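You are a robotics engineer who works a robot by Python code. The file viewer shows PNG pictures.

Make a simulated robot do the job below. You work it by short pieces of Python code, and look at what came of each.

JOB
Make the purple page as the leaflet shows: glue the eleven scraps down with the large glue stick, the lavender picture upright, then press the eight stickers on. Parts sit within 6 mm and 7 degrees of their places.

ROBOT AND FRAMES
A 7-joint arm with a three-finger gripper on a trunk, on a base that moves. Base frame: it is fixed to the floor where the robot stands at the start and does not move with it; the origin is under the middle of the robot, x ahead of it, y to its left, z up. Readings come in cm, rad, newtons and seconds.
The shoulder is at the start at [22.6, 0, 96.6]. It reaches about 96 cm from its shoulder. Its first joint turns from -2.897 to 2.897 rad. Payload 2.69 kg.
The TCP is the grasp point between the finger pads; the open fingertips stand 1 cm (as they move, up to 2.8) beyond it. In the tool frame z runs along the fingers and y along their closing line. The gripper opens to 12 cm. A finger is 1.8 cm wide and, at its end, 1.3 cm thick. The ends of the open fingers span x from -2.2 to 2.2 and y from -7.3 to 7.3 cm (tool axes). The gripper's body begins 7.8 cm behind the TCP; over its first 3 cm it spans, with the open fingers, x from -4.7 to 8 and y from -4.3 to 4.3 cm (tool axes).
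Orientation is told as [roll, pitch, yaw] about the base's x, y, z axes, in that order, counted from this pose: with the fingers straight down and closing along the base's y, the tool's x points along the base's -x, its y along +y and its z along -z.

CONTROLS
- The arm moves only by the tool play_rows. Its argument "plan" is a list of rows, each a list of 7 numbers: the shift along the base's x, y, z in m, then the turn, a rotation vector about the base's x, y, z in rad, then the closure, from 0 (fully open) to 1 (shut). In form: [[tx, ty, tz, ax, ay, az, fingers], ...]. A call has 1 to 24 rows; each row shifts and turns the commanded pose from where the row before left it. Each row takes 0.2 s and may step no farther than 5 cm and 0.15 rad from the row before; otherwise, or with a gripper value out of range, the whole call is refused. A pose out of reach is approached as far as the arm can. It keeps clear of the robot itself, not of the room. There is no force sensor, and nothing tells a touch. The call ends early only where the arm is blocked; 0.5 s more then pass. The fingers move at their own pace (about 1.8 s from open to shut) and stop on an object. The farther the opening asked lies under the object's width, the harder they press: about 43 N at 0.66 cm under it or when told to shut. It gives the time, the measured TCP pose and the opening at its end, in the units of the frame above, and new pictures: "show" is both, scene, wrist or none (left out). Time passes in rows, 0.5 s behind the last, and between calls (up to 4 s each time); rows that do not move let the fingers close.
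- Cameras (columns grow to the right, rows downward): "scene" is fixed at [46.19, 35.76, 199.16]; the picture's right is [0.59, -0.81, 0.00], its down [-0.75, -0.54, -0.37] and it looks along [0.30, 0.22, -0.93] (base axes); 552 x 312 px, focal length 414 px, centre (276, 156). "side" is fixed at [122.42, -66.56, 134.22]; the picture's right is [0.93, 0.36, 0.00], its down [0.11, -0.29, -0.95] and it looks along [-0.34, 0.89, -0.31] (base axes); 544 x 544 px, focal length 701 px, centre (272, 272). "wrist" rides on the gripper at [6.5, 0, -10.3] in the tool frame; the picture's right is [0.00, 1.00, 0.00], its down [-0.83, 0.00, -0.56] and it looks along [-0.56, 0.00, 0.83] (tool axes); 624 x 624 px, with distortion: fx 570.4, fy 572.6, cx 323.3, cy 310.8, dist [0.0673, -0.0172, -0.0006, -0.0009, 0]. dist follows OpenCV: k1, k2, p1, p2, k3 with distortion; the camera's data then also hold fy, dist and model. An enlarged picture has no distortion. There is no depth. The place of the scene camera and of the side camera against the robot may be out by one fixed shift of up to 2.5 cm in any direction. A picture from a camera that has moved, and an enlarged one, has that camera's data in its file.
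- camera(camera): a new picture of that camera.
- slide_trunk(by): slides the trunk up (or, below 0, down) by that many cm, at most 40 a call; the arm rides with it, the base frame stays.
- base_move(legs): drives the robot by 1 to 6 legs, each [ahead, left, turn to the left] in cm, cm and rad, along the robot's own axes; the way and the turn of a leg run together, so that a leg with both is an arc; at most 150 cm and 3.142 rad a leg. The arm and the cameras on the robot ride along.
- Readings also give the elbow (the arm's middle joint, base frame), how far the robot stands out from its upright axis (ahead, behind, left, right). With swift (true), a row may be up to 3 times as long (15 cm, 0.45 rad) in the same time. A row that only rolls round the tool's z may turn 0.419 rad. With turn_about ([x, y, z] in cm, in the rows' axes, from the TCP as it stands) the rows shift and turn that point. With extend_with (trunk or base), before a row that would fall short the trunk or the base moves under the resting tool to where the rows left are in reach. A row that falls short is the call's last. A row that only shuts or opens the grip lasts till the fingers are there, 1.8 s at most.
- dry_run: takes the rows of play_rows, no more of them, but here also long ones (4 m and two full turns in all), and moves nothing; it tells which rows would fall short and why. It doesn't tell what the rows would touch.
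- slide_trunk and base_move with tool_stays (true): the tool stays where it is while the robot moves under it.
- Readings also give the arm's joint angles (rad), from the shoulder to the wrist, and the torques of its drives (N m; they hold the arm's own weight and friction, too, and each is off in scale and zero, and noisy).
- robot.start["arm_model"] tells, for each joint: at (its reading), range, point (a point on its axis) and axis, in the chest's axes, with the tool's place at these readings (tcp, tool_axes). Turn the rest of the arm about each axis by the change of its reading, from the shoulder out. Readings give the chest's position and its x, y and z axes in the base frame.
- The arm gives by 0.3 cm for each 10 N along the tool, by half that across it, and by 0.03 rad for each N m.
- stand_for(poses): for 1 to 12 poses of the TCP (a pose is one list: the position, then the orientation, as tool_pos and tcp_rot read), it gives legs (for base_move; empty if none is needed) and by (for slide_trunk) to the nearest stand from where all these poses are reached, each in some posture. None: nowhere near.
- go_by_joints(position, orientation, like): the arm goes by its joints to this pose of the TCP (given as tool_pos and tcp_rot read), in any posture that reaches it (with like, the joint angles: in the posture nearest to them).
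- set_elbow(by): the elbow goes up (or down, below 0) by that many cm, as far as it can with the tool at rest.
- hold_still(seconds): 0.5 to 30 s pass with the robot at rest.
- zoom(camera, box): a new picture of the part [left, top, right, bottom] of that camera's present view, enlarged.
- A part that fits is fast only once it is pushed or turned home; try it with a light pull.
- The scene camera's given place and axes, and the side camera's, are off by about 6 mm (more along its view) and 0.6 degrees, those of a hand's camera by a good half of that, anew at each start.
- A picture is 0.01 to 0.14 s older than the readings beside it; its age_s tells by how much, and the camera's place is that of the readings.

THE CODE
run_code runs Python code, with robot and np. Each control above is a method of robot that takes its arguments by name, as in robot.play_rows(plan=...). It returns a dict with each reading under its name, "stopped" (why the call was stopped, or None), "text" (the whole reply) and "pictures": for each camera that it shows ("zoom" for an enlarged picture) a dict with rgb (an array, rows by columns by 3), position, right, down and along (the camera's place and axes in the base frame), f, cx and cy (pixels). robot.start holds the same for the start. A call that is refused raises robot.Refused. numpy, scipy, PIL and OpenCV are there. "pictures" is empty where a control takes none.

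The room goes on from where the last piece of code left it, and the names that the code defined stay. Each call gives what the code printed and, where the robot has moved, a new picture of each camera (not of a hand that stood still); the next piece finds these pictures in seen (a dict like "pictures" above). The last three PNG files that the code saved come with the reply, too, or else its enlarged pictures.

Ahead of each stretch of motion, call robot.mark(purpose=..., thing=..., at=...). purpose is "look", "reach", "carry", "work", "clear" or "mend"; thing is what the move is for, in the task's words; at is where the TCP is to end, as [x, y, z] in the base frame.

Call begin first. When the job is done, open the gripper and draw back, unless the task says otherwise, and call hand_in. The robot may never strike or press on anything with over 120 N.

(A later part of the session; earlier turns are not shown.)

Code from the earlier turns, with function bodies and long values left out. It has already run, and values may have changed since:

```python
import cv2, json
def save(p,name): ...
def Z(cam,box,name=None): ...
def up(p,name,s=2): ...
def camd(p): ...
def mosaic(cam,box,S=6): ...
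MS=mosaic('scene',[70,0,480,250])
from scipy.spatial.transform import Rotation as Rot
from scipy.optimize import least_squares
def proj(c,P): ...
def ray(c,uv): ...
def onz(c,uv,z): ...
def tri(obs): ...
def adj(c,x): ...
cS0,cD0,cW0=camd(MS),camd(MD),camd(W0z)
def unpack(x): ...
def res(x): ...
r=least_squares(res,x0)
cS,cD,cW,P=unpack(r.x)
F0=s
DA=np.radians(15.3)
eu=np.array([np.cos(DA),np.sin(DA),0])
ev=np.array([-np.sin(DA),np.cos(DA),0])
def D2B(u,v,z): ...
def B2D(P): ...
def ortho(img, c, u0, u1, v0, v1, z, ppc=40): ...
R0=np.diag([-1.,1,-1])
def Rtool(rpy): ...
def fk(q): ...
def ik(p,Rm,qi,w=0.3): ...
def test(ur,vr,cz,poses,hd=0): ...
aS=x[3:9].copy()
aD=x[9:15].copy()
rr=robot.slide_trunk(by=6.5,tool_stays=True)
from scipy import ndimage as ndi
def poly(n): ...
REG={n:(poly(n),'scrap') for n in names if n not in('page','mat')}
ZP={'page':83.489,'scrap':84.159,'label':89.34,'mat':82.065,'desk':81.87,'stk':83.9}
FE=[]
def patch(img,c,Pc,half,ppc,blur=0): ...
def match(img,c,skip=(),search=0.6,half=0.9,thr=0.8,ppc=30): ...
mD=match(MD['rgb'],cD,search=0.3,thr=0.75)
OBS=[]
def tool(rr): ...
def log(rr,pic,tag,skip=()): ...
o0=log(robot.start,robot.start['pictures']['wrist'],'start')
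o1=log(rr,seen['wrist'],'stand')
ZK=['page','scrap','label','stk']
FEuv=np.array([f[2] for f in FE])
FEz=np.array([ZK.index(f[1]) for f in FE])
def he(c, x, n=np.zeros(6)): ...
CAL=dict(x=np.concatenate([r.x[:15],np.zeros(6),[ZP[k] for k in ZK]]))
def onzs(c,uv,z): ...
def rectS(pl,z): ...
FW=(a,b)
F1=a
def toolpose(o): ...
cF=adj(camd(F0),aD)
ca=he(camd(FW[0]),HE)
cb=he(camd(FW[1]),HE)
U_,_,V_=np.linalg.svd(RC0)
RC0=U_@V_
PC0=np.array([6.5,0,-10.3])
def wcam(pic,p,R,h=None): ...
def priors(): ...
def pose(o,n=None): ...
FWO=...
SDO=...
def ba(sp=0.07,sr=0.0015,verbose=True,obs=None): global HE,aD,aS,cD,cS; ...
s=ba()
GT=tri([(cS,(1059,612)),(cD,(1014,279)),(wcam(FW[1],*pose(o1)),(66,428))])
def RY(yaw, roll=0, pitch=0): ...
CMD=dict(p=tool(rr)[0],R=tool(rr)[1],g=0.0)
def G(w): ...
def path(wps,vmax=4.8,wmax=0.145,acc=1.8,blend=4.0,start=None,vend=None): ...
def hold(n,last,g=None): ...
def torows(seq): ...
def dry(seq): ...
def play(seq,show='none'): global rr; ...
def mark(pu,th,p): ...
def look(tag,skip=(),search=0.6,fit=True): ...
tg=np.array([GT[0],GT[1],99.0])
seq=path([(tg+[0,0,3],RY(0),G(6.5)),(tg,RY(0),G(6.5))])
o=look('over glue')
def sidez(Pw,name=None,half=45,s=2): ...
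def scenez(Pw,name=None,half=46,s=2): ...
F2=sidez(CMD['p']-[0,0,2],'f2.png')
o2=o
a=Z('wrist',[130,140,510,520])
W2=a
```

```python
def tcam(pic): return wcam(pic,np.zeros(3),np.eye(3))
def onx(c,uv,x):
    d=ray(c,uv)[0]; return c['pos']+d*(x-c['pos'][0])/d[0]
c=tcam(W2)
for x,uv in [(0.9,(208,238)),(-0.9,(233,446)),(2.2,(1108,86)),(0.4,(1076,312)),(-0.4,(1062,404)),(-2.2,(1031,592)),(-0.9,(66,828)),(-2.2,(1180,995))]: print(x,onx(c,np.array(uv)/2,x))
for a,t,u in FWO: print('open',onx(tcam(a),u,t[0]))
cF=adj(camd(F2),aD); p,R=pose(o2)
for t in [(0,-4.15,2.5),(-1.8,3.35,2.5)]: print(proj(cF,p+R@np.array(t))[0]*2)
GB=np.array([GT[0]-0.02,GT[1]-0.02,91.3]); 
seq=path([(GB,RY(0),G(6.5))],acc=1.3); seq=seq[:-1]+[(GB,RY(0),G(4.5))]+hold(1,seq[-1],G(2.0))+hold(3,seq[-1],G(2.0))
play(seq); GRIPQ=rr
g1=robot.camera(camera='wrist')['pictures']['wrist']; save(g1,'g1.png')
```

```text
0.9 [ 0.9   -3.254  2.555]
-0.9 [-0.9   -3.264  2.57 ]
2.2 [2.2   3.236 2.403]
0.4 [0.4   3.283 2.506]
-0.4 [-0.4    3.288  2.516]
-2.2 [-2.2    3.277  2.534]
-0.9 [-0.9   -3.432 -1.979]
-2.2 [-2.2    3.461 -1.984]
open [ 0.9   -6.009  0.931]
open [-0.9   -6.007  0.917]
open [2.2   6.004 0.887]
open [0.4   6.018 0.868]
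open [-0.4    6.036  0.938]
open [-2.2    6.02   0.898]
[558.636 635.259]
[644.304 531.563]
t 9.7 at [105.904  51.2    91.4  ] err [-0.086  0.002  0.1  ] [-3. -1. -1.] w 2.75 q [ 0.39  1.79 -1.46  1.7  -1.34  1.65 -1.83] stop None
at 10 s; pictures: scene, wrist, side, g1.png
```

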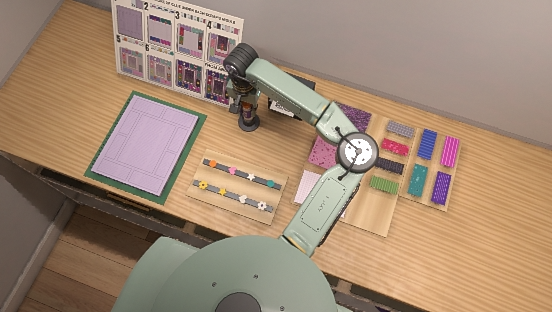

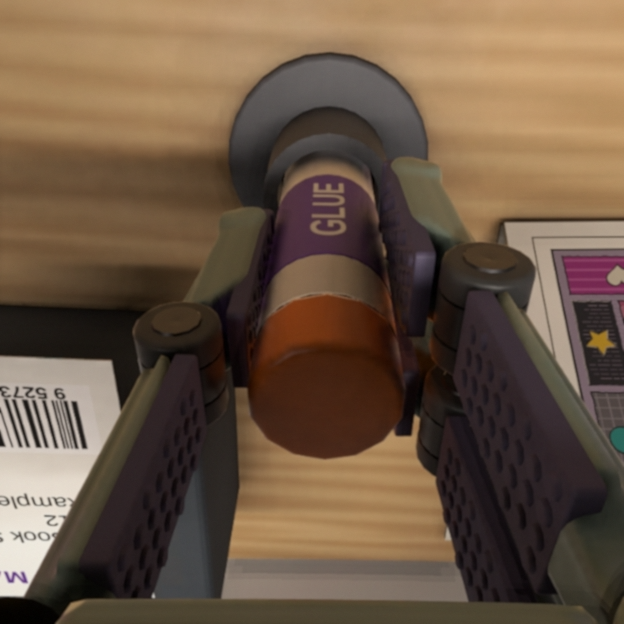

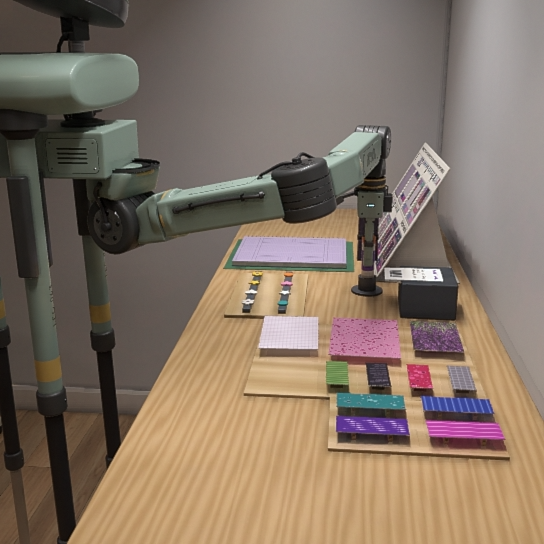

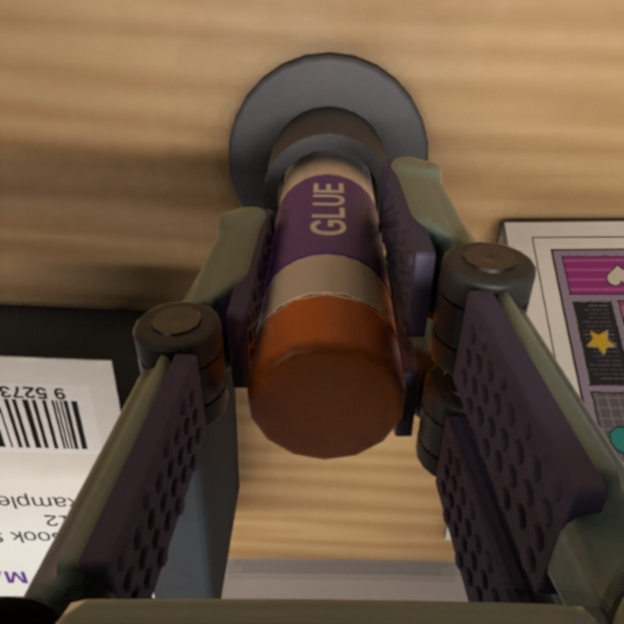

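```python
cSold=unpack(r.x)[0]
PLo={'purple':(304.2,154.3),'teal':(725.5,155.2),'red':(176.5,424.3),'green':(176,774),'grey':(852.2,425.7),'black':(851.7,775.2),'blue':(303,1044.5),'magenta':(724,1045.5),'pink':(514.3,600)}
PLuv={k:proj(cSold,D2B(103-y/40,90-x/40,83.489))[0] for k,(x,y) in PLo.items()}
def place(n): return onz(cS,PLuv[n],ZP['page'])[0]
def pageang():
    a=B2D(place('purple')+place('teal')-place('blue')-place('magenta')); b=B2D(place('red')+place('green')-place('grey')-place('black'))
    return np.degrees((np.arctan2(a[1],a[0])+np.arctan2(-b[0],b[1]))/2)
for k in PLo: print(k,B2D(place(k)))
print(pageang())
g=G(2.0); A=place('teal')-2.3*ev; A[2]=94.3
seq=path([(GB+[0,0,5.5],RY(0),g),(A+[0,0,2.0],RY(0),g),(A,RY(0),g)],blend=1.2,vmax=4.0,acc=1.5); dry(seq)
mark('carry','glue stick',A); play(seq)
o=look('glue over teal'); o3=o
F3=sidez(CMD['p']-[0,0,7],'f3.png')
```

```text
purple [98.617 82.887 83.586]
teal [98.644 72.32  83.586]
red [91.826 86.06  83.586]
green [83.05  86.034 83.586]
grey [91.87  69.112 83.586]
black [83.098 69.086 83.586]
blue [76.277 82.82  83.586]
magenta [76.3   72.26  83.586]
pink [87.456 77.569 83.586]
0.15940378058074245
10 rows: every row is in reach
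t 12.2 at [98.584 69.997 94.43 ] err [-0.06  -0.023  0.13 ] [-1. -0. -1.] w 2.75 q [-0.1   1.86 -1.51  1.43 -1.3   1.67 -1.6 ] stop None
glue over teal matches 4
rms 0.875 HE [ 0.223 -0.061 -0.18 ] [-1.668 -0.861 11.816] sd [0.029 0.031 0.035] [1.239 1.387 1.55 ] Z [83.581 84.293 89.529 84.058] 0.07652636163035526
  start 55 [0.022 0.091 0.015] [ 0.787  0.216 -0.41 ]
  stand 37 [-0.018 -0.089 -0.017] [-1.11  -0.451  0.597]
at 12 s; pictures: scene, wrist, side, f3.png
```

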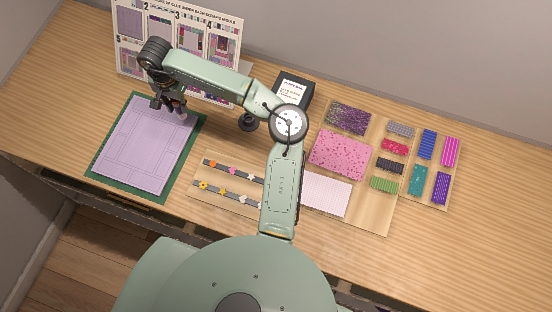

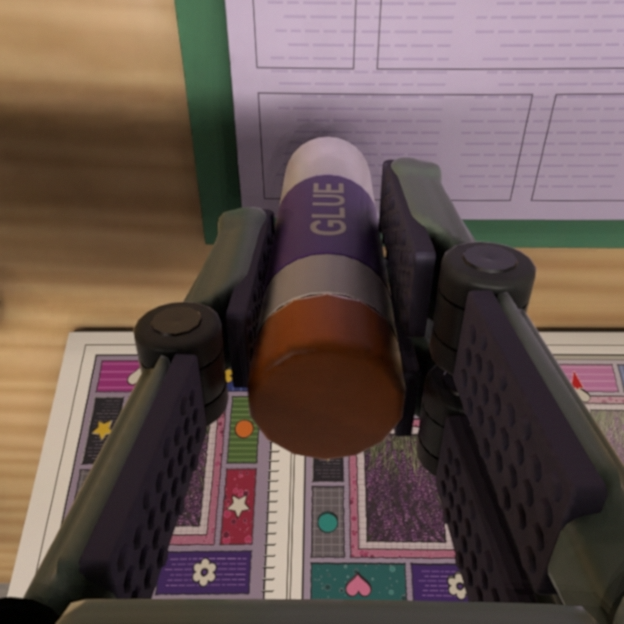

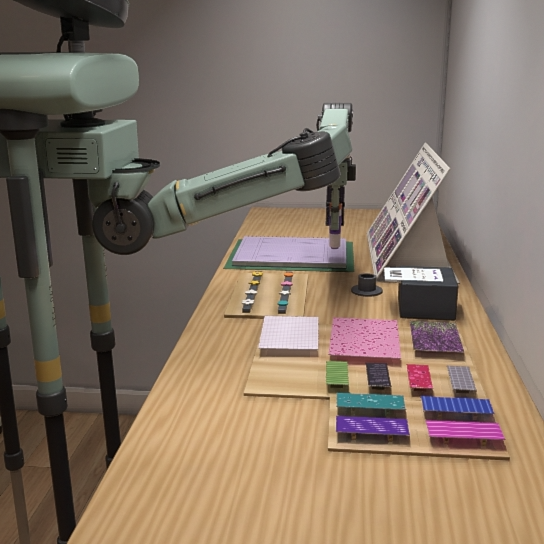

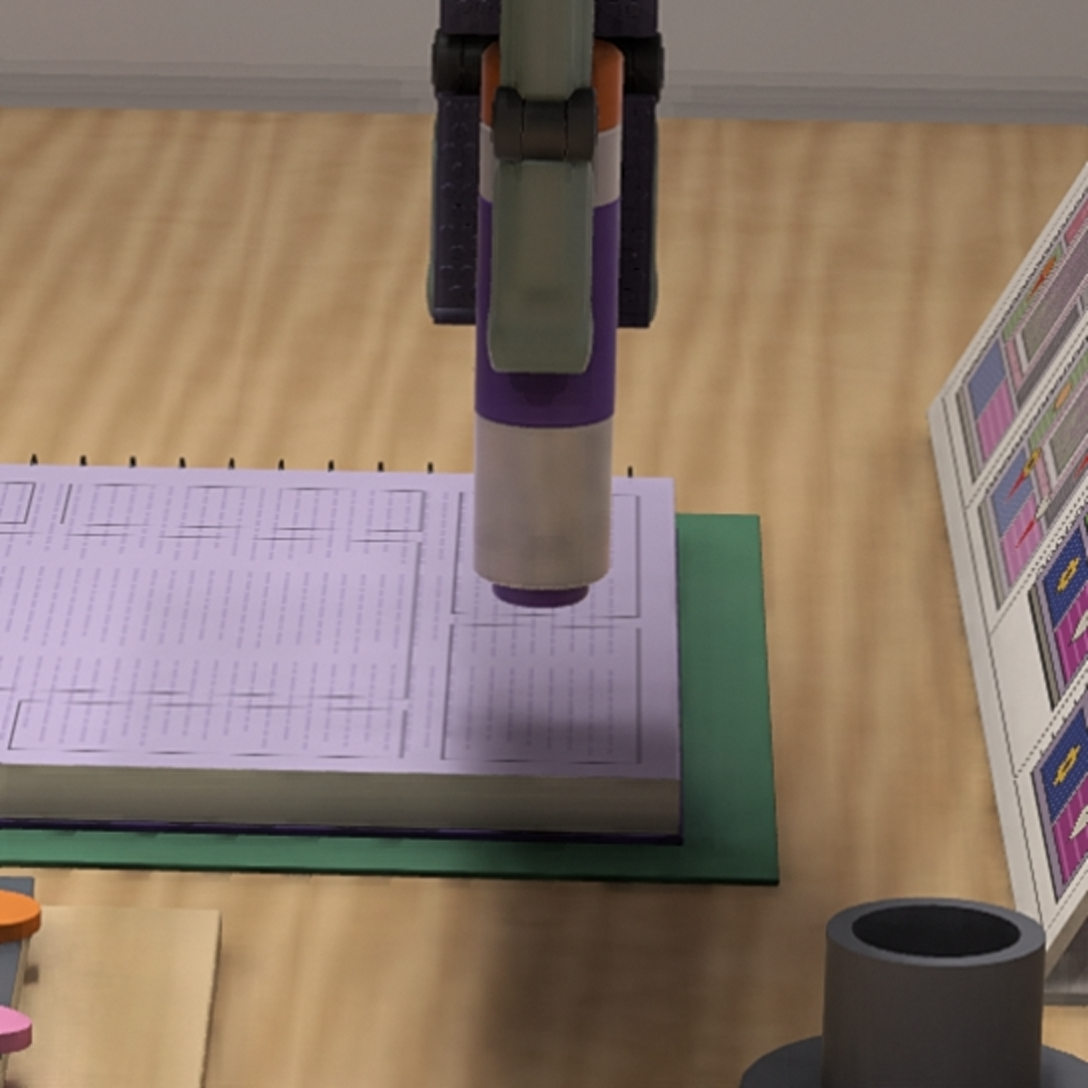

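```python
def hp(A,ppc):
    A=A+8; return (A/cv2.GaussianBlur(A,(0,0),0.35*ppc)).astype(np.float32)
def match(img,c,skip=(),search=0.4,half=0.75,thr=0.7,ppc=30,dbg=False):
    out=[]
    for i,(n,zp,uv) in enumerate(FE):
        if n in skip: continue
        Pc=onz(cS,uv,ZP[zp])[0]
        if covered(n,Pc): continue
        q=(Pc-c['pos'])@c['R'].T
        if q[2]<5 or np.hypot(q[0],q[1])/q[2]>0.85: continue
        hh=1.5 if zp=='stk' else half
        res_=q[2]/c['f']
        B=patch(img,c,Pc,hh+search,ppc,0.05)
        if B is None: continue
        A=patch(MS['rgb'],cS,Pc,hh,ppc,max(0.045,res_*1.2))
        if A is None: continue
        if zp=='page': A=hp(A,ppc).mean(2); B=hp(B,ppc).mean(2)
        s=cv2.matchTemplate(B,A,cv2.TM_CCOEFF_NORMED); j,k=np.unravel_index(s.argmax(),s.shape)
        if dbg: print(n,B2D(Pc).round(1),s[j,k].round(2),j,k,s.shape)
        if s[j,k]<(thr if zp=='page' else 0.8) or j in(0,s.shape[0]-1) or k in(0,s.shape[1]-1): continue
        w=s[j-1:j+2,k-1:k+2].astype(float); gx=np.array([w[2,1]-w[0,1],w[1,2]-w[1,0]])/2
        Hs=np.array([[w[2,1]+w[0,1]-2*w[1,1],(w[2,2]+w[0,0]-w[0,2]-w[2,0])/4],[0,w[1,2]+w[1,0]-2*w[1,1]]]); Hs[1,0]=Hs[0,1]
        e=np.linalg.eigvalsh(-Hs)
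        if e[0]<0.002: continue
        d=-np.linalg.solve(Hs,gx); cc=(s.shape[0]-1)/2
        Pm=Pc-eu*(j+d[0]-cc)/ppc-ev*(k+d[1]-cc)/ppc
        out.append((i,proj(c,Pm)[0],s[j,k]))
    if len(out)>=5:
        D=np.array([(onz(c,m[1],ZP[FE[m[0]][1]])-onz(cS,FE[m[0]][2],ZP[FE[m[0]][1]]))[0] for m in out]); md=np.median(D,0)
        out=[m for m,d in zip(out,D) if np.linalg.norm(d-md)<0.22]
    return out
COV=[]
def covered(n,Pc):
    if n!='page': return False
    d=B2D(Pc)
    return any(abs(d[0]-c_[0])<hu+0.5 and abs(d[1]-c_[1])<hv+0.5 for c_,hu,hv in COV)
# more features on the page: a regular grid, kept where the texture is two-dimensional
for u in np.arange(74.2,101.2,1.1):
    for v in np.arange(67,88.8,1.1):
        Pc=D2B(u,v,ZP['page']); uv=proj(cS,Pc)[0]
        if min(np.linalg.norm(uv-f[2]) for f in FE)<14: continue
        A=hp(patch(MS['rgb'],cS,Pc,0.6,30,0.05),30).mean(2); gx=ndi.sobel(A,0); gy=ndi.sobel(A,1)
        e=np.linalg.eigvalsh([[np.mean(gx*gx),np.mean(gx*gy)],[np.mean(gx*gy),np.mean(gy*gy)]])
        if e[0]>0.0012: FE.append(('page','page',uv))
FEuv=np.array([f[2] for f in FE]); FEz=np.array([ZK.index(f[1]) for f in FE]); print(len(FE))
o3['m']=match(o3['pic']['rgb'],o3['c'],dbg=False); print(len(o3['m']))
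o2['m']=match(o2['pic']['rgb'],o2['c']); print(len(o2['m']))
SDO+=[(o3,F3,(-1.8,1.47,2.74),(632/2,326/2))]
ba()
def onv(c,uv,v):
    d=ray(c,uv)[0]; return c['pos']+d*(v-c['pos']@ev)/(d@ev)
p,R=pose(o3); cF=adj(camd(F3),aD)
tip=onv(cF,(540/2,606/2),p@ev-0.92); print('tcp',B2D(p),'tip',B2D(tip),'L',p[2]-tip[2],'gap',tip[2]-ZP['page'],'cmd',B2D(CMD['p']))
print('finger',B2D(onv(cF,(632/2,326/2),p@ev+1.47)),B2D(onv(cF,(540/2,373/2),p@ev-2.2)))
print(rr['joint torques'])
```

```text
328
13
2
rms 0.858 HE [ 0.238 -0.061 -0.209] [-1.988 -0.992 11.51 ] sd [0.028 0.03  0.031] [1.201 1.269 1.29 ] Z [83.548 84.262 89.505 84.026] 0.05546590885138515
  start 55 [0.017 0.093 0.015] [ 0.674  0.256 -0.667]
  stand 37 [ 0.016 -0.044 -0.02 ] [-0.847 -0.784  0.393]
  glue over teal 13 [-0.029 -0.047  0.003] [-0.126  0.359  0.347]
tcp [98.519 69.969 94.449] tip [98.636 69.049 86.375] L 8.073523862975449 gap 2.8271486664164485 cmd [98.644 70.02  94.3  ]
finger [100.351  71.439  91.65 ] [98.531 67.769 91.583]
[0.49, 17.48, 9.27, -2.33, 0.02, -0.01, -0.02]
at 12 s; pictures: none, as the robot has not moved
```

```python
g=G(2.0)
def line(a,b,n,R,g,ease=True):
    t=np.arange(1,n+1)/n
    if ease: t=0.5*t+0.5*(1-np.cos(np.pi*t))/2
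    return [(a+(b-a)*k,R,g) for k in t]
def zset(p,z): p=np.array(p,float); p[2]=z; return p
ZG=91.25
A=zset(place('teal')-2.25*ev,ZG); B=zset(place('teal')+2.25*ev,ZG)
seq=[(zset(A,z),RY(0),g) for z in (93.3,92.2,91.6,ZG,ZG)]+line(A,B,6,RY(0),g)
tq0=np.array(rr['joint torques'])
mark('work','glue stroke for the teal scrap',B); play(seq)
print(rr['joint torques'])
def force(rr_,tq_ref):
    q=np.array(rr_['joint angles']); p,R,pts,ax=fk(q); J=np.cross(ax,(p-pts)/100)
    return J,np.array(rr_['joint torques'])-tq_ref
J,d=force(rr,tq0); print(J.T,d)
o=look('stroke teal',fit=True); print(B2D(pose(o)[0]))
F4=sidez(CMD['p']-[0,0,7],'f4.png')
```

```text
t 14.6 at [98.784 74.442 91.79 ] err [ 0.058 -0.204  0.54 ] [-7. -4. -0.] w 2.75 q [-0.23  1.81 -1.57  1.28 -1.34  1.65 -1.62] stop None
[-0.38, 15.7, 6.22, -0.81, 0.09, -0.79, 0.04]
[[ 0.469  0.112 -0.138 -0.332 -0.234 -0.011  0.   ]
 [-0.383  0.026  0.2    0.003  0.011 -0.235  0.   ]
 [ 0.     0.48   0.358 -0.079 -0.     0.002 -0.   ]] [-0.87 -1.78 -3.05  1.52  0.07 -0.78  0.06]
stroke teal matches 10
rms 0.846 HE [ 0.245 -0.062 -0.209] [-1.751 -0.993 11.295] sd [0.027 0.03  0.03 ] [1.195 1.217 1.179] Z [83.538 84.254 89.5   84.017] 0.04826341662411771
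  start 55 [0.015 0.097 0.037] [ 0.728  0.291 -0.612]
  stand 37 [ 0.025 -0.018  0.005] [-0.718 -0.797  0.488]
  glue over teal 13 [-0.019 -0.002  0.022] [0.149 0.357 0.403]
  stroke teal 10 [-0.017 -0.075 -0.067] [-0.383 -0.031 -0.274]
[98.711 74.35  91.814]
at 15 s; pictures: scene, wrist, side, f4.png
```

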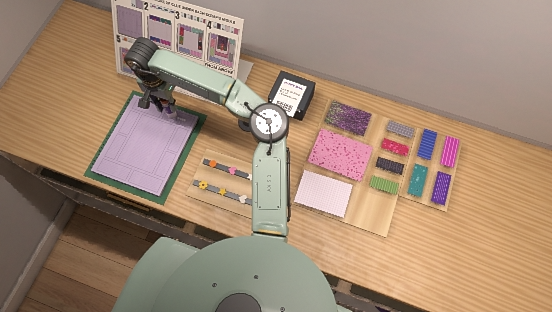

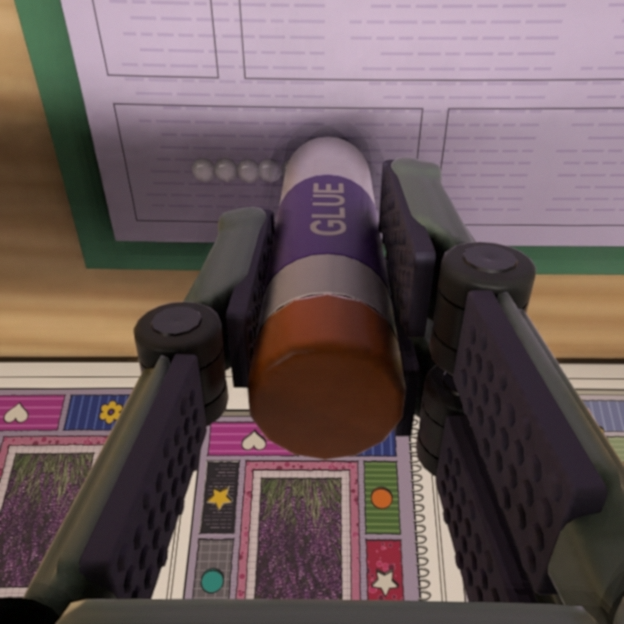

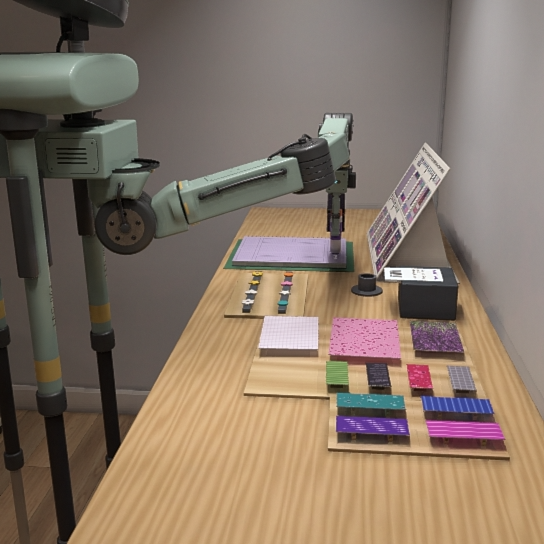

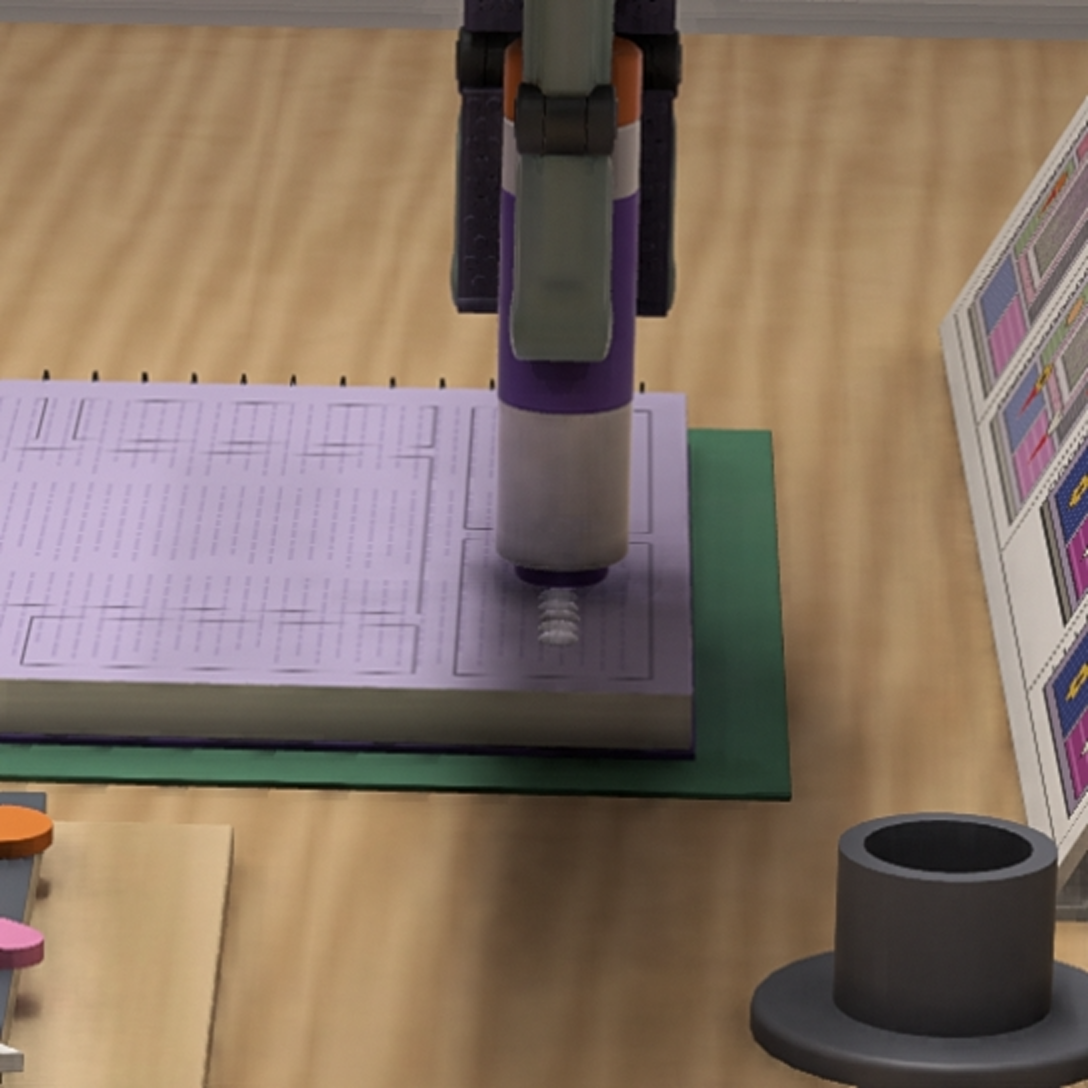

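```python
ZG=91.38
def stroke(n,d,R,zg=None,first=False,half=2.35,ctr=None,lift=2.2):
    zg=ZG if zg is None else zg
    c=place(n) if ctr is None else ctr
    A=zset(c-half*d,zg); B=zset(c+(half+0.15)*d,zg); p0=CMD['p']; g=CMD['g']
    w=[] if first else [(zset(p0,zg+lift+0.5),CMD['R'],g)]
    seq=path(w+[(zset(A,zg+lift+0.3),R,g),(zset(A,zg+0.25),R,g)],blend=1.2,vmax=4.2,acc=1.3)
    seq+=[(A,R,g)]+line(A,B,6,R,g)
    return seq,B
for n,d in(('purple',ev),('blue',-ev),('magenta',-ev)):
    seq,B=stroke(n,d,RY(0))
    if 'every row' not in dry(seq): break
    mark('work','glue stroke for the %s scrap'%n,B); play(seq); print(rr['joint torques'])
    o=look('stroke '+n,fit=False); save(o['pic'],'st_%s.png'%n)
a=scenez(place('pink'),'pg.png',half=75)
```

```text
13 rows: every row is in reach
t 17.5 at [98.567 85.242 91.74 ] err [-0.172 -0.29   0.36 ] [-5. -1.  1.] w 2.75 q [-0.66  1.78 -1.63  0.65 -1.4   1.7  -1.83] stop None
[0.41, 19.81, 4.23, -0.49, 0.11, -0.55, 0.04]
stroke purple matches 12
17 rows: every row is in reach
t 21.3 at [76.131 80.39  91.75 ] err [-0.226 -0.09   0.37 ] [6. 3. 1.] w 2.75 q [-0.48  1.84 -1.53  1.56 -1.3   1.61 -1.1 ] stop None
[0.9, 14.41, 6.47, -0.99, 0.32, 0.49, 0.04]
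stroke blue matches 43
13 rows: every row is in reach
t 24.3 at [76.235 69.932 91.72 ] err [-0.138  0.032  0.34 ] [6. 3. 1.] w 2.75 q [-0.19  1.87 -1.45  1.94 -1.25  1.56 -1.  ] stop None
[0.67, 11.58, 6.3, -1.58, 0.44, 0.57, -0.06]
stroke magenta matches 22
at 24 s; pictures: scene, wrist, side, st_blue.png, st_magenta.png, pg.png
```

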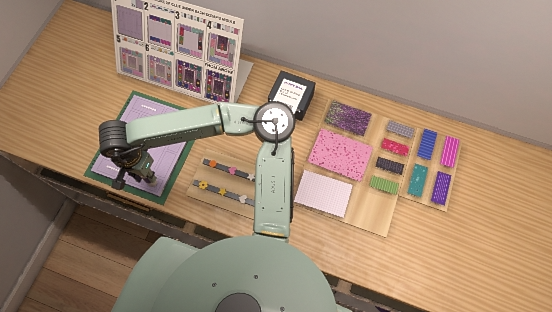

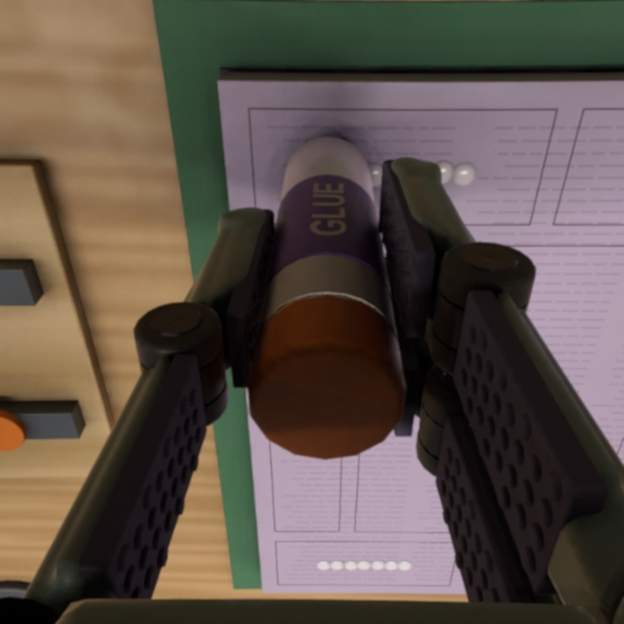

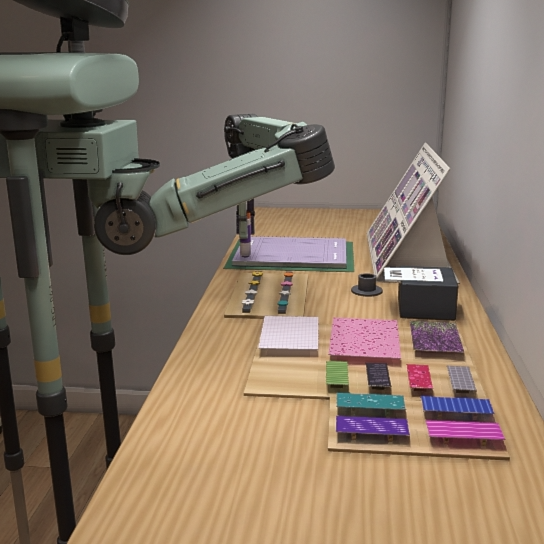

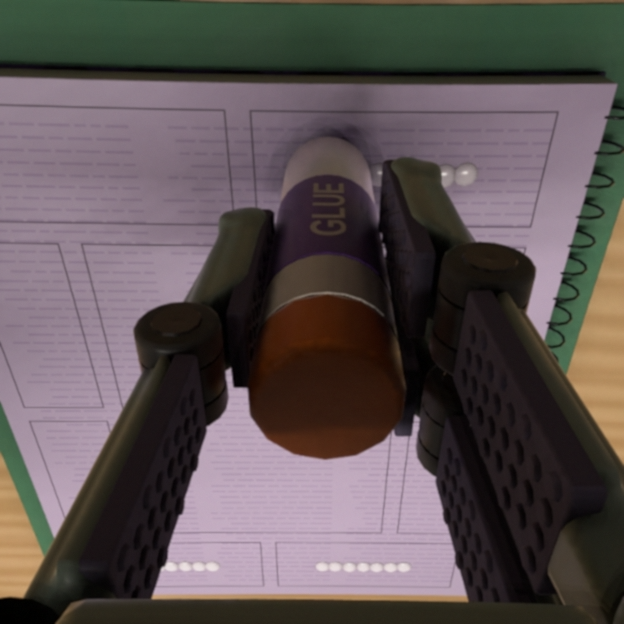

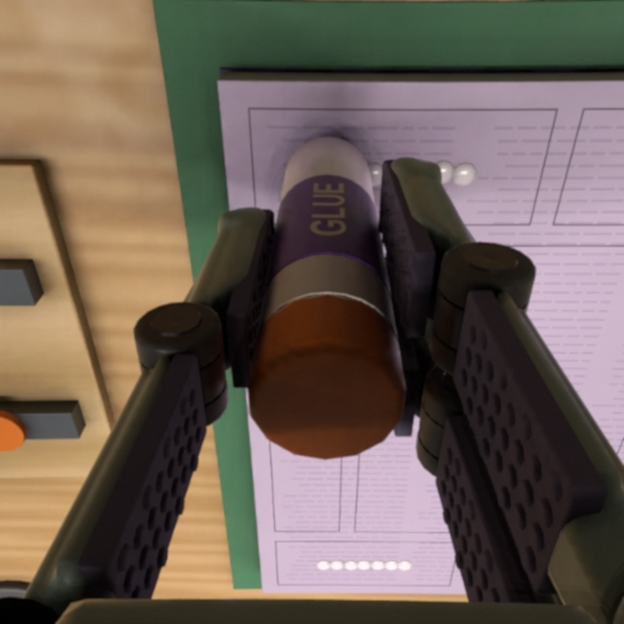

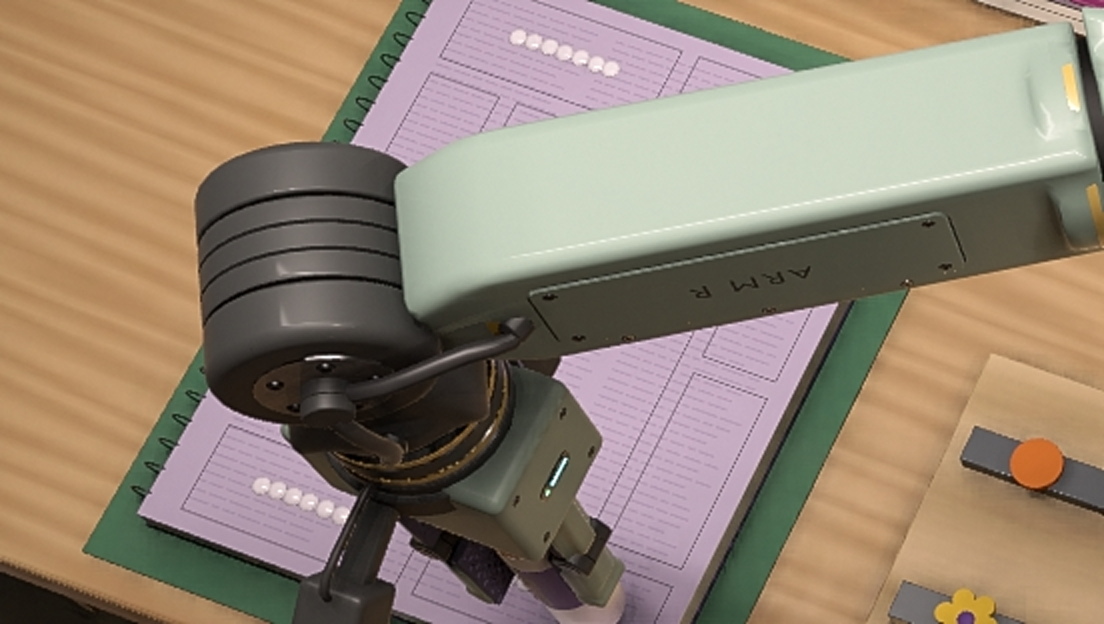

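```python
ba()
cF=adj(camd(F4),aD)
print('tube top',B2D(onv(cF,((837+1057)/4,(813+882)/4),51.17)),'dia',np.linalg.norm(np.diff([onv(cF,(864/2,846/2),51.17),onv(cF,(1033/2,848/2),51.17)],axis=0)))
for o in OBS[2:]:
    print(o['tag'],B2D(pose(o)[0]-o['cmd'][0]),B2D(o['p']-o['cmd'][0]))
g=G(2.0); H=zset(GB,95.3)
seq=path([(zset(CMD['p'],96.0),RY(0),g),(zset(GB,97.0),RY(0),g),(H,RY(0),g)],blend=2.0,vmax=4.5,acc=1.4); dry(seq)
mark('carry','glue stick',GB); play(seq)
o=look('over stand',fit=False)
F5=sidez(CMD['p']-[0,0,8],'f5.png',half=35)
a=Z('wrist',[220,20,440,240]); up(a,'w5.png'); W5=a
```

```text
rms 0.785 HE [ 0.253 -0.064 -0.207] [-1.257 -1.263 11.737] sd [0.025 0.028 0.028] [0.901 1.01  0.975] Z [83.504 84.221 89.47  83.984] 0.03916874971381535
  glue over teal 13 [-0.045  0.011  0.005] [0.164 0.515 0.499]
  stroke teal 10 [-0.046 -0.06  -0.085] [-0.337  0.068 -0.197]
  stroke purple 12 [ 0.031 -0.078 -0.041] [ 0.019  0.157 -0.398]
  stroke blue 43 [ 0.031  0.041 -0.015] [-0.225 -0.103  0.423]
  stroke magenta 22 [-0.014  0.036  0.113] [ 0.579 -0.881  0.022]
tube top [106.062  51.17   85.518] dia 3.0592245316401874
over glue [ 0.01  -0.034  0.046] [ 0.035 -0.011  0.16 ]
glue over teal [-0.136  0.001  0.126] [-0.06  -0.023  0.13 ]
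stroke teal [-0.059 -0.286  0.54 ] [ 0.058 -0.204  0.54 ]
stroke purple [-0.1   -0.293  0.39 ] [-0.172 -0.29   0.36 ]
stroke blue [-0.178 -0.013  0.387] [-0.226 -0.09   0.37 ]
stroke magenta [-0.103  0.023  0.385] [-0.138  0.032  0.34 ]
13 rows: every row is in reach
t 27.3 at [106.04   51.131  95.31 ] err [ 0.051 -0.067  0.01 ] [-5. -1.  1.] w 2.72 q [ 0.39  1.82 -1.4   1.66 -1.3   1.72 -1.84] stop None
over stand matches 3
at 27 s; pictures: scene, wrist, side, f5.png, w5.png
```

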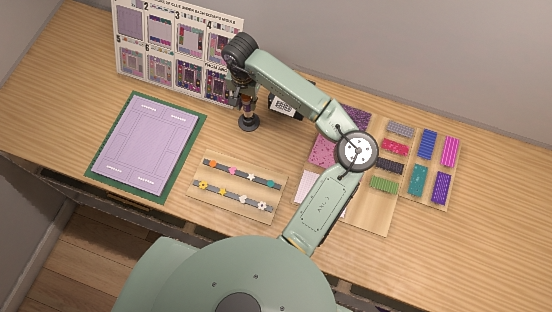

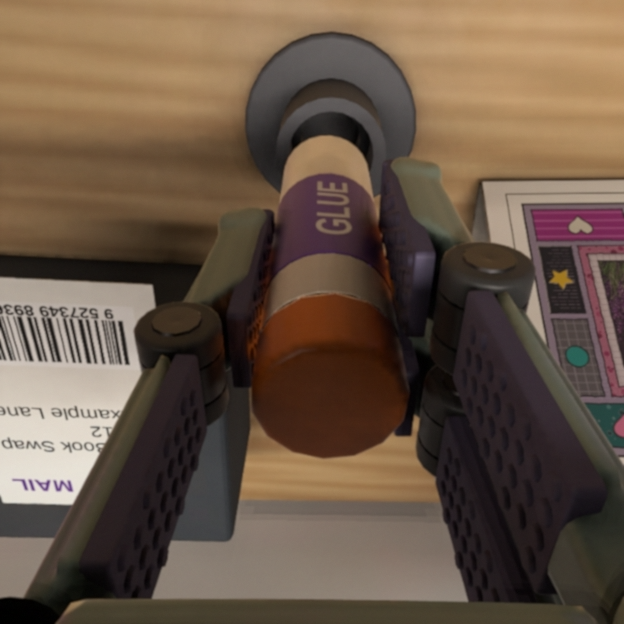

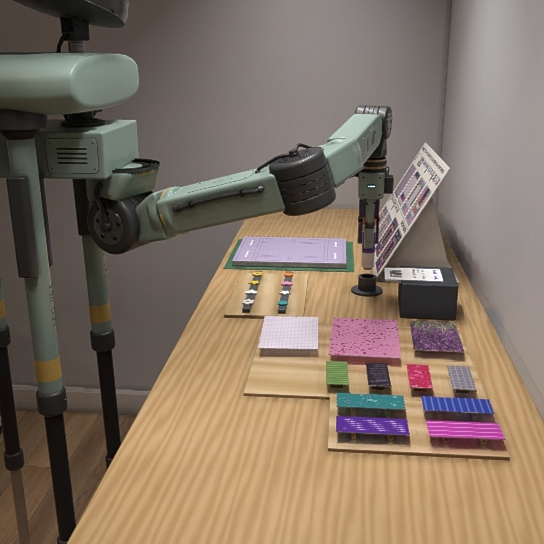

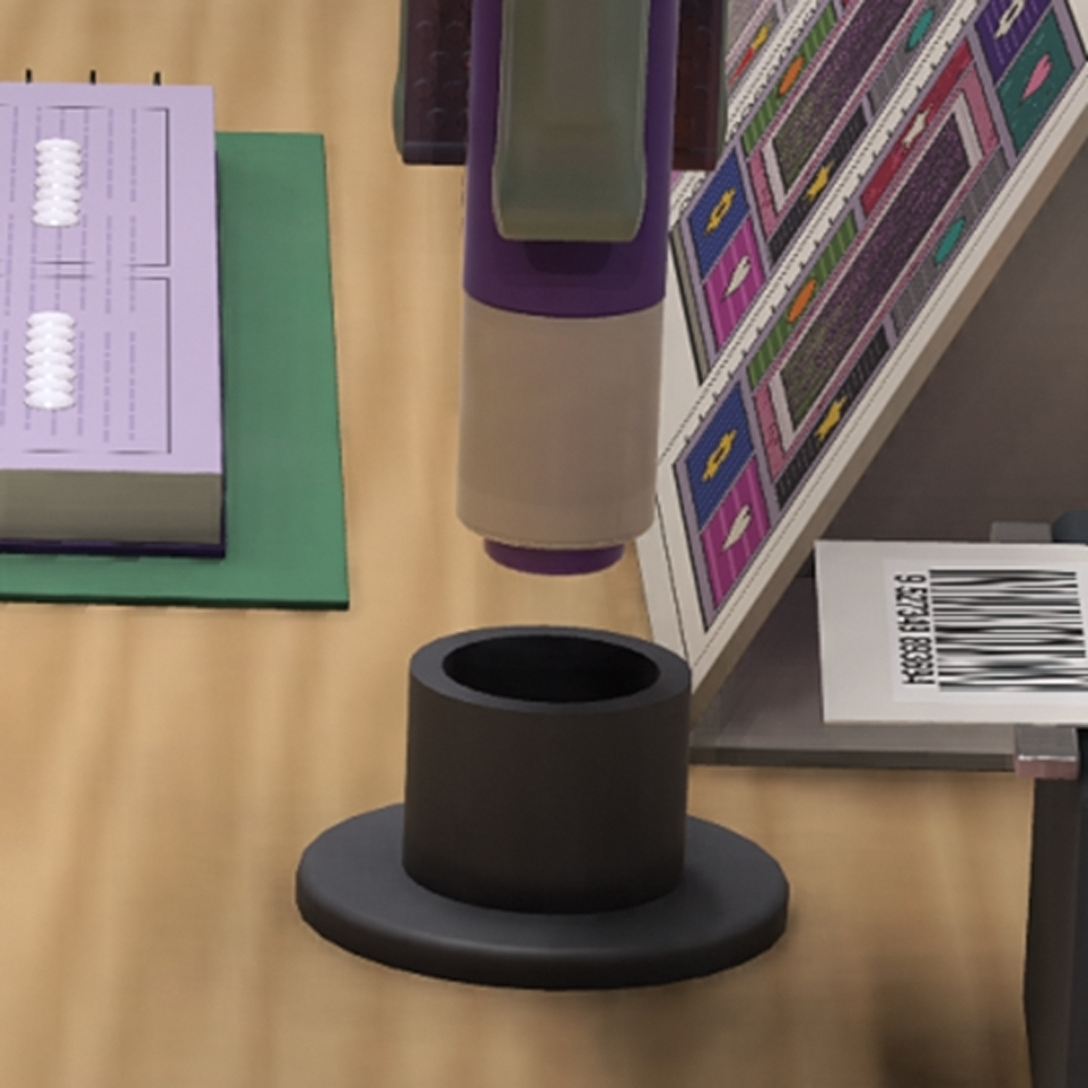

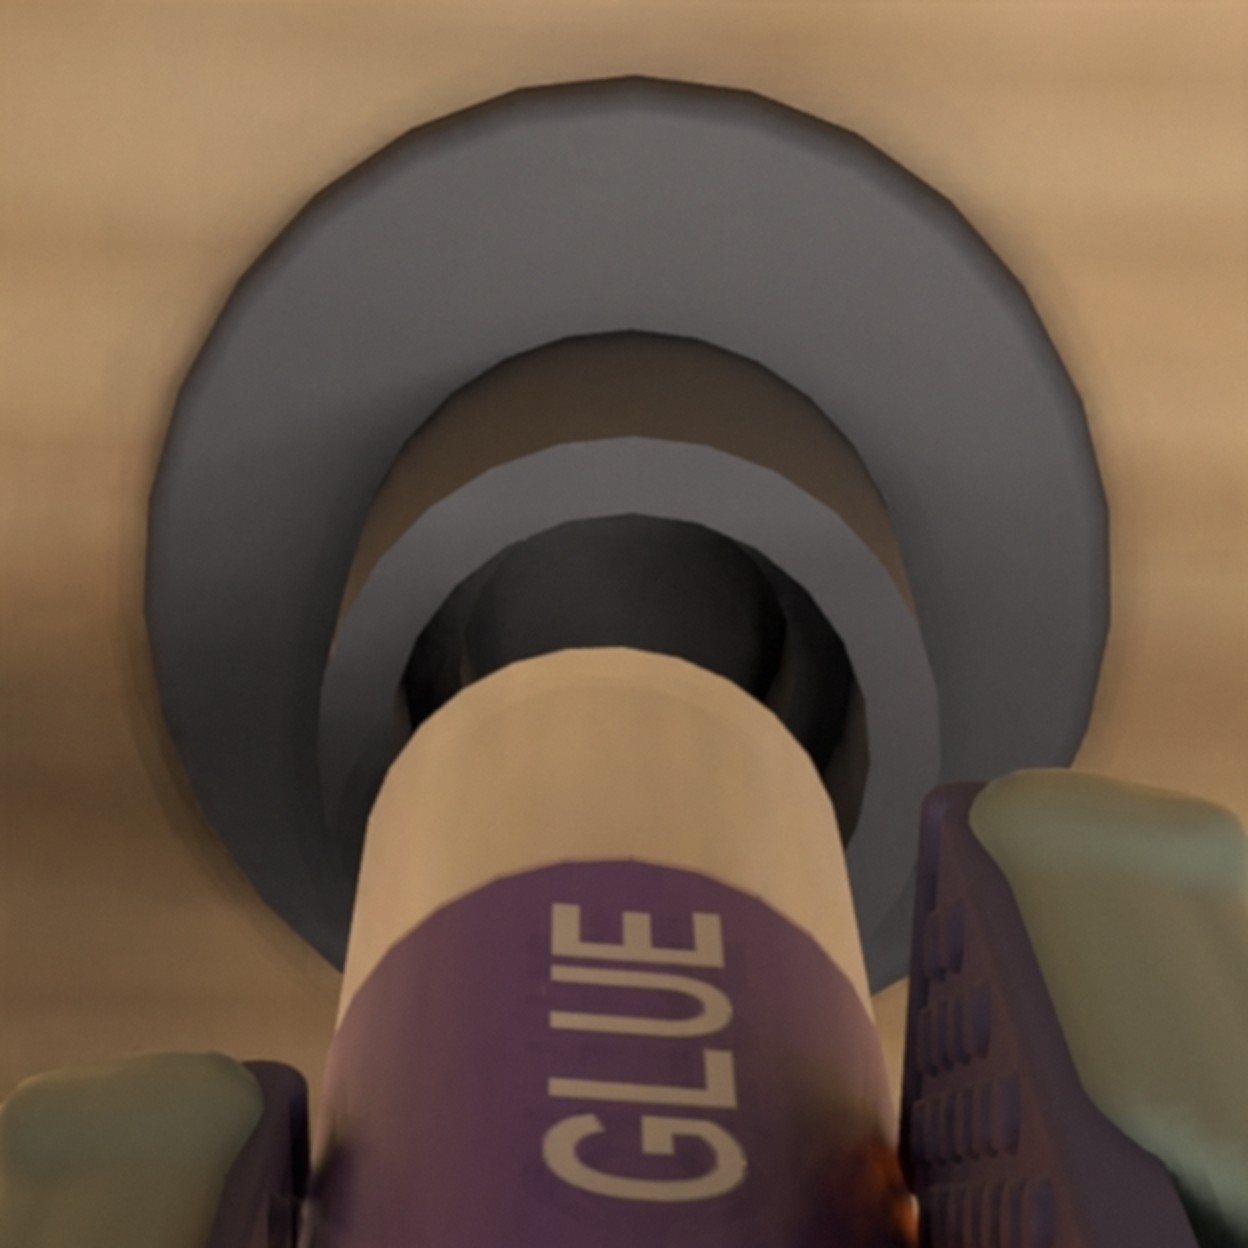

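```python
g=G(2.0); GBr=GB+0.13*ev
seq=[(zset(GBr,z),RY(0),g) for z in (94.9,94.0,93.0,92.1,91.5,91.3,91.3)]
play(seq)
mark('clear','glue stick',zset(GBr,99))
seq=hold(3,seq[-1],G(5.7)); seq+=path([(zset(GBr,99.0),RY(0),G(5.7))],start=seq[-1],acc=1.5,vend=2.5)
def scrap(n):
    c,a,b,ang=rectS(REG[n][0],ZP['scrap']); return D2B(*c),a,b,ang
for n in REG: print(n,rectS(REG[n][0],ZP[REG[n][1]]))
c,a,b,ang=scrap('teal'); H=zset(c,89.5)
play(seq)
seq=path([(D2B(104.8,30,99.5),RY(-65),G(5.7)),(zset(c,94)+3*ev,RY(-165),G(5.7)),(H,RY(-180+ang),G(5.7))],wmax=0.149,acc=2.8,blend=5); dry(seq)
```

```text
t 28.8 at [105.892  51.234  91.46 ] err [-0.097 -0.094  0.16 ] [-3. -1.  1.] w 2.72 q [ 0.39  1.78 -1.45  1.7  -1.35  1.67 -1.82] stop None
white (array([91.104, 21.573, 84.221]), np.float64(10.328784800748906), np.float64(14.938472285841863), np.float64(1.875825208631794))
pink (array([104.72 ,  20.552,  84.221]), np.float64(12.085817652983158), np.float64(16.875041244287043), np.float64(-1.8568593298731932))
lav (array([117.45 ,  22.013,  84.221]), np.float64(8.450824450142472), np.float64(13.080130603401518), np.float64(-1.737799703732513))
green (array([99.906,  5.548, 84.221]), np.float64(3.491604424202649), np.float64(8.120351975415893), np.float64(1.345034786207285))
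black (array([106.391,   5.547,  84.221]), np.float64(3.512007842476439), np.float64(8.176988665414015), np.float64(1.495432155305035))
red (array([112.901,   5.517,  84.221]), np.float64(3.562483762187377), np.float64(8.071258536015991), np.float64(-1.0316649658050996))
grey (array([119.389,   5.497,  84.221]), np.float64(3.5625366437991275), np.float64(8.124179424529311), np.float64(-1.2059201433384874))
teal (array([104.853,  -3.468,  84.221]), np.float64(9.953388758971979), np.float64(4.119699498979828), np.float64(0.359977110759583))
purple (array([104.848, -10.463,  84.221]), np.float64(9.937217840919745), np.float64(4.138637789977852), np.float64(-0.011554132490027852))
blue (array([117.375,  -3.495,  84.221]), np.float64(9.936019306769008), np.float64(4.130906685902014), np.float64(-0.3681237505210271))
magenta (array([117.358, -10.493,  84.221]), np.float64(9.9485775442272), np.float64(4.134183261995137), np.float64(0.8302214285426365))
page (array([87.531, 78.004, 83.504]), np.float64(27.942371222764592), np.float64(22.93972029745316), np.float64(0.34464238109684303))
label (array([114.845,  41.293,  89.47 ]), np.float64(11.418212445879963), np.float64(7.572202492928932), np.float64(-1.7695882191479648))
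t 31.3 at [105.959  51.174  99.06 ] err [-0.03  -0.154  0.06 ] [-3. -1.  1.] w 5.69 q [ 0.37  1.87 -1.35  1.61 -1.26  1.77 -1.85] stop None
23 rows: every row is in reach
at 31 s; pictures: scene, wrist, side
```

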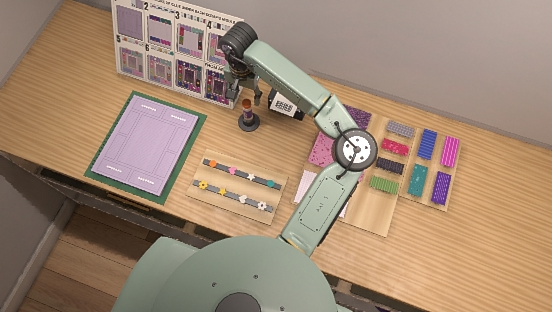

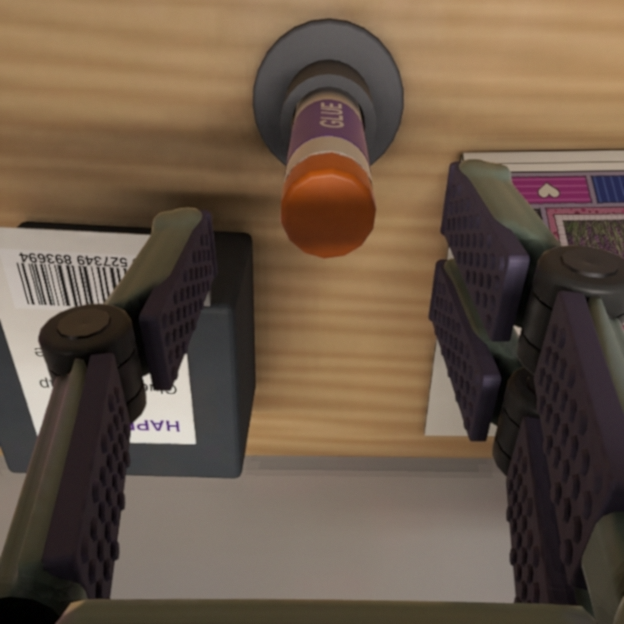

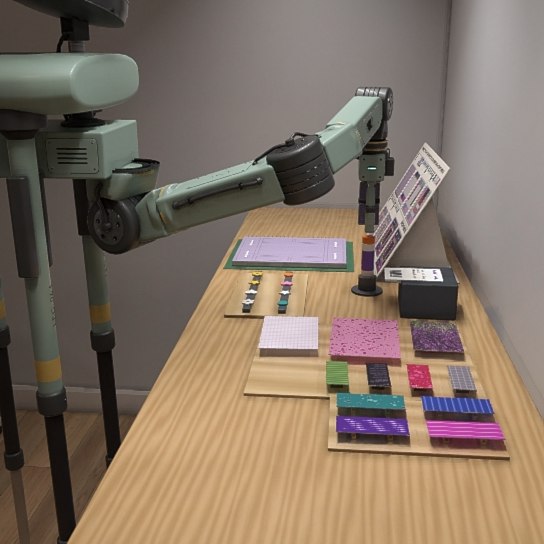

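```python
mark('reach','teal scrap',zset(c,86.7)); play(seq)
o=look('over teal'); o6=o; print(B2D(pose(o)[0]-CMD['p']))
F6=sidez(CMD['p']-[0,0,3],'f6.png')
W6=Z('wrist',[150,20,510,380]); up(W6,'w6.png')
for n in ('teal','pink','page'): print(n,rectS(REG[n][0],ZP[REG[n][1]]))
```

```text
t 36.3 at [104.868  -3.672  89.62 ] err [ 0.015 -0.204  0.12 ] [1. 2. 1.] w 5.69 q [ 1.41  1.85 -1.59  1.58 -1.28  1.55  0.14] stop None
over teal matches 5
rms 0.785 HE [ 0.253 -0.067 -0.207] [-1.223 -1.473 11.801] sd [0.025 0.028 0.028] [0.901 1.009 0.975] Z [83.509 84.226 89.475 83.989] 0.03916813043037086
  glue over teal 13 [-0.045  0.011  0.005] [0.163 0.515 0.504]
  stroke teal 10 [-0.046 -0.06  -0.084] [-0.338  0.067 -0.193]
  stroke purple 12 [ 0.031 -0.078 -0.041] [ 0.018  0.156 -0.395]
  stroke blue 43 [ 0.031  0.041 -0.015] [-0.222 -0.104  0.427]
  stroke magenta 22 [-0.014  0.036  0.113] [ 0.581 -0.882  0.026]
[-0.084 -0.158  0.039]
teal (array([104.846,  -3.464,  84.226]), np.float64(9.953190748835903), np.float64(4.119634933466274), np.float64(0.35959236752602886))
pink (array([104.714,  20.555,  84.226]), np.float64(12.085574160022064), np.float64(16.87476722566753), np.float64(-1.8573155942090662))
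page (array([87.526, 78.006, 83.509]), np.float64(27.941844153601295), np.float64(22.93933387978838), np.float64(0.34402516204425143))
at 36 s; pictures: scene, wrist, side, f6.png, w6.png
```

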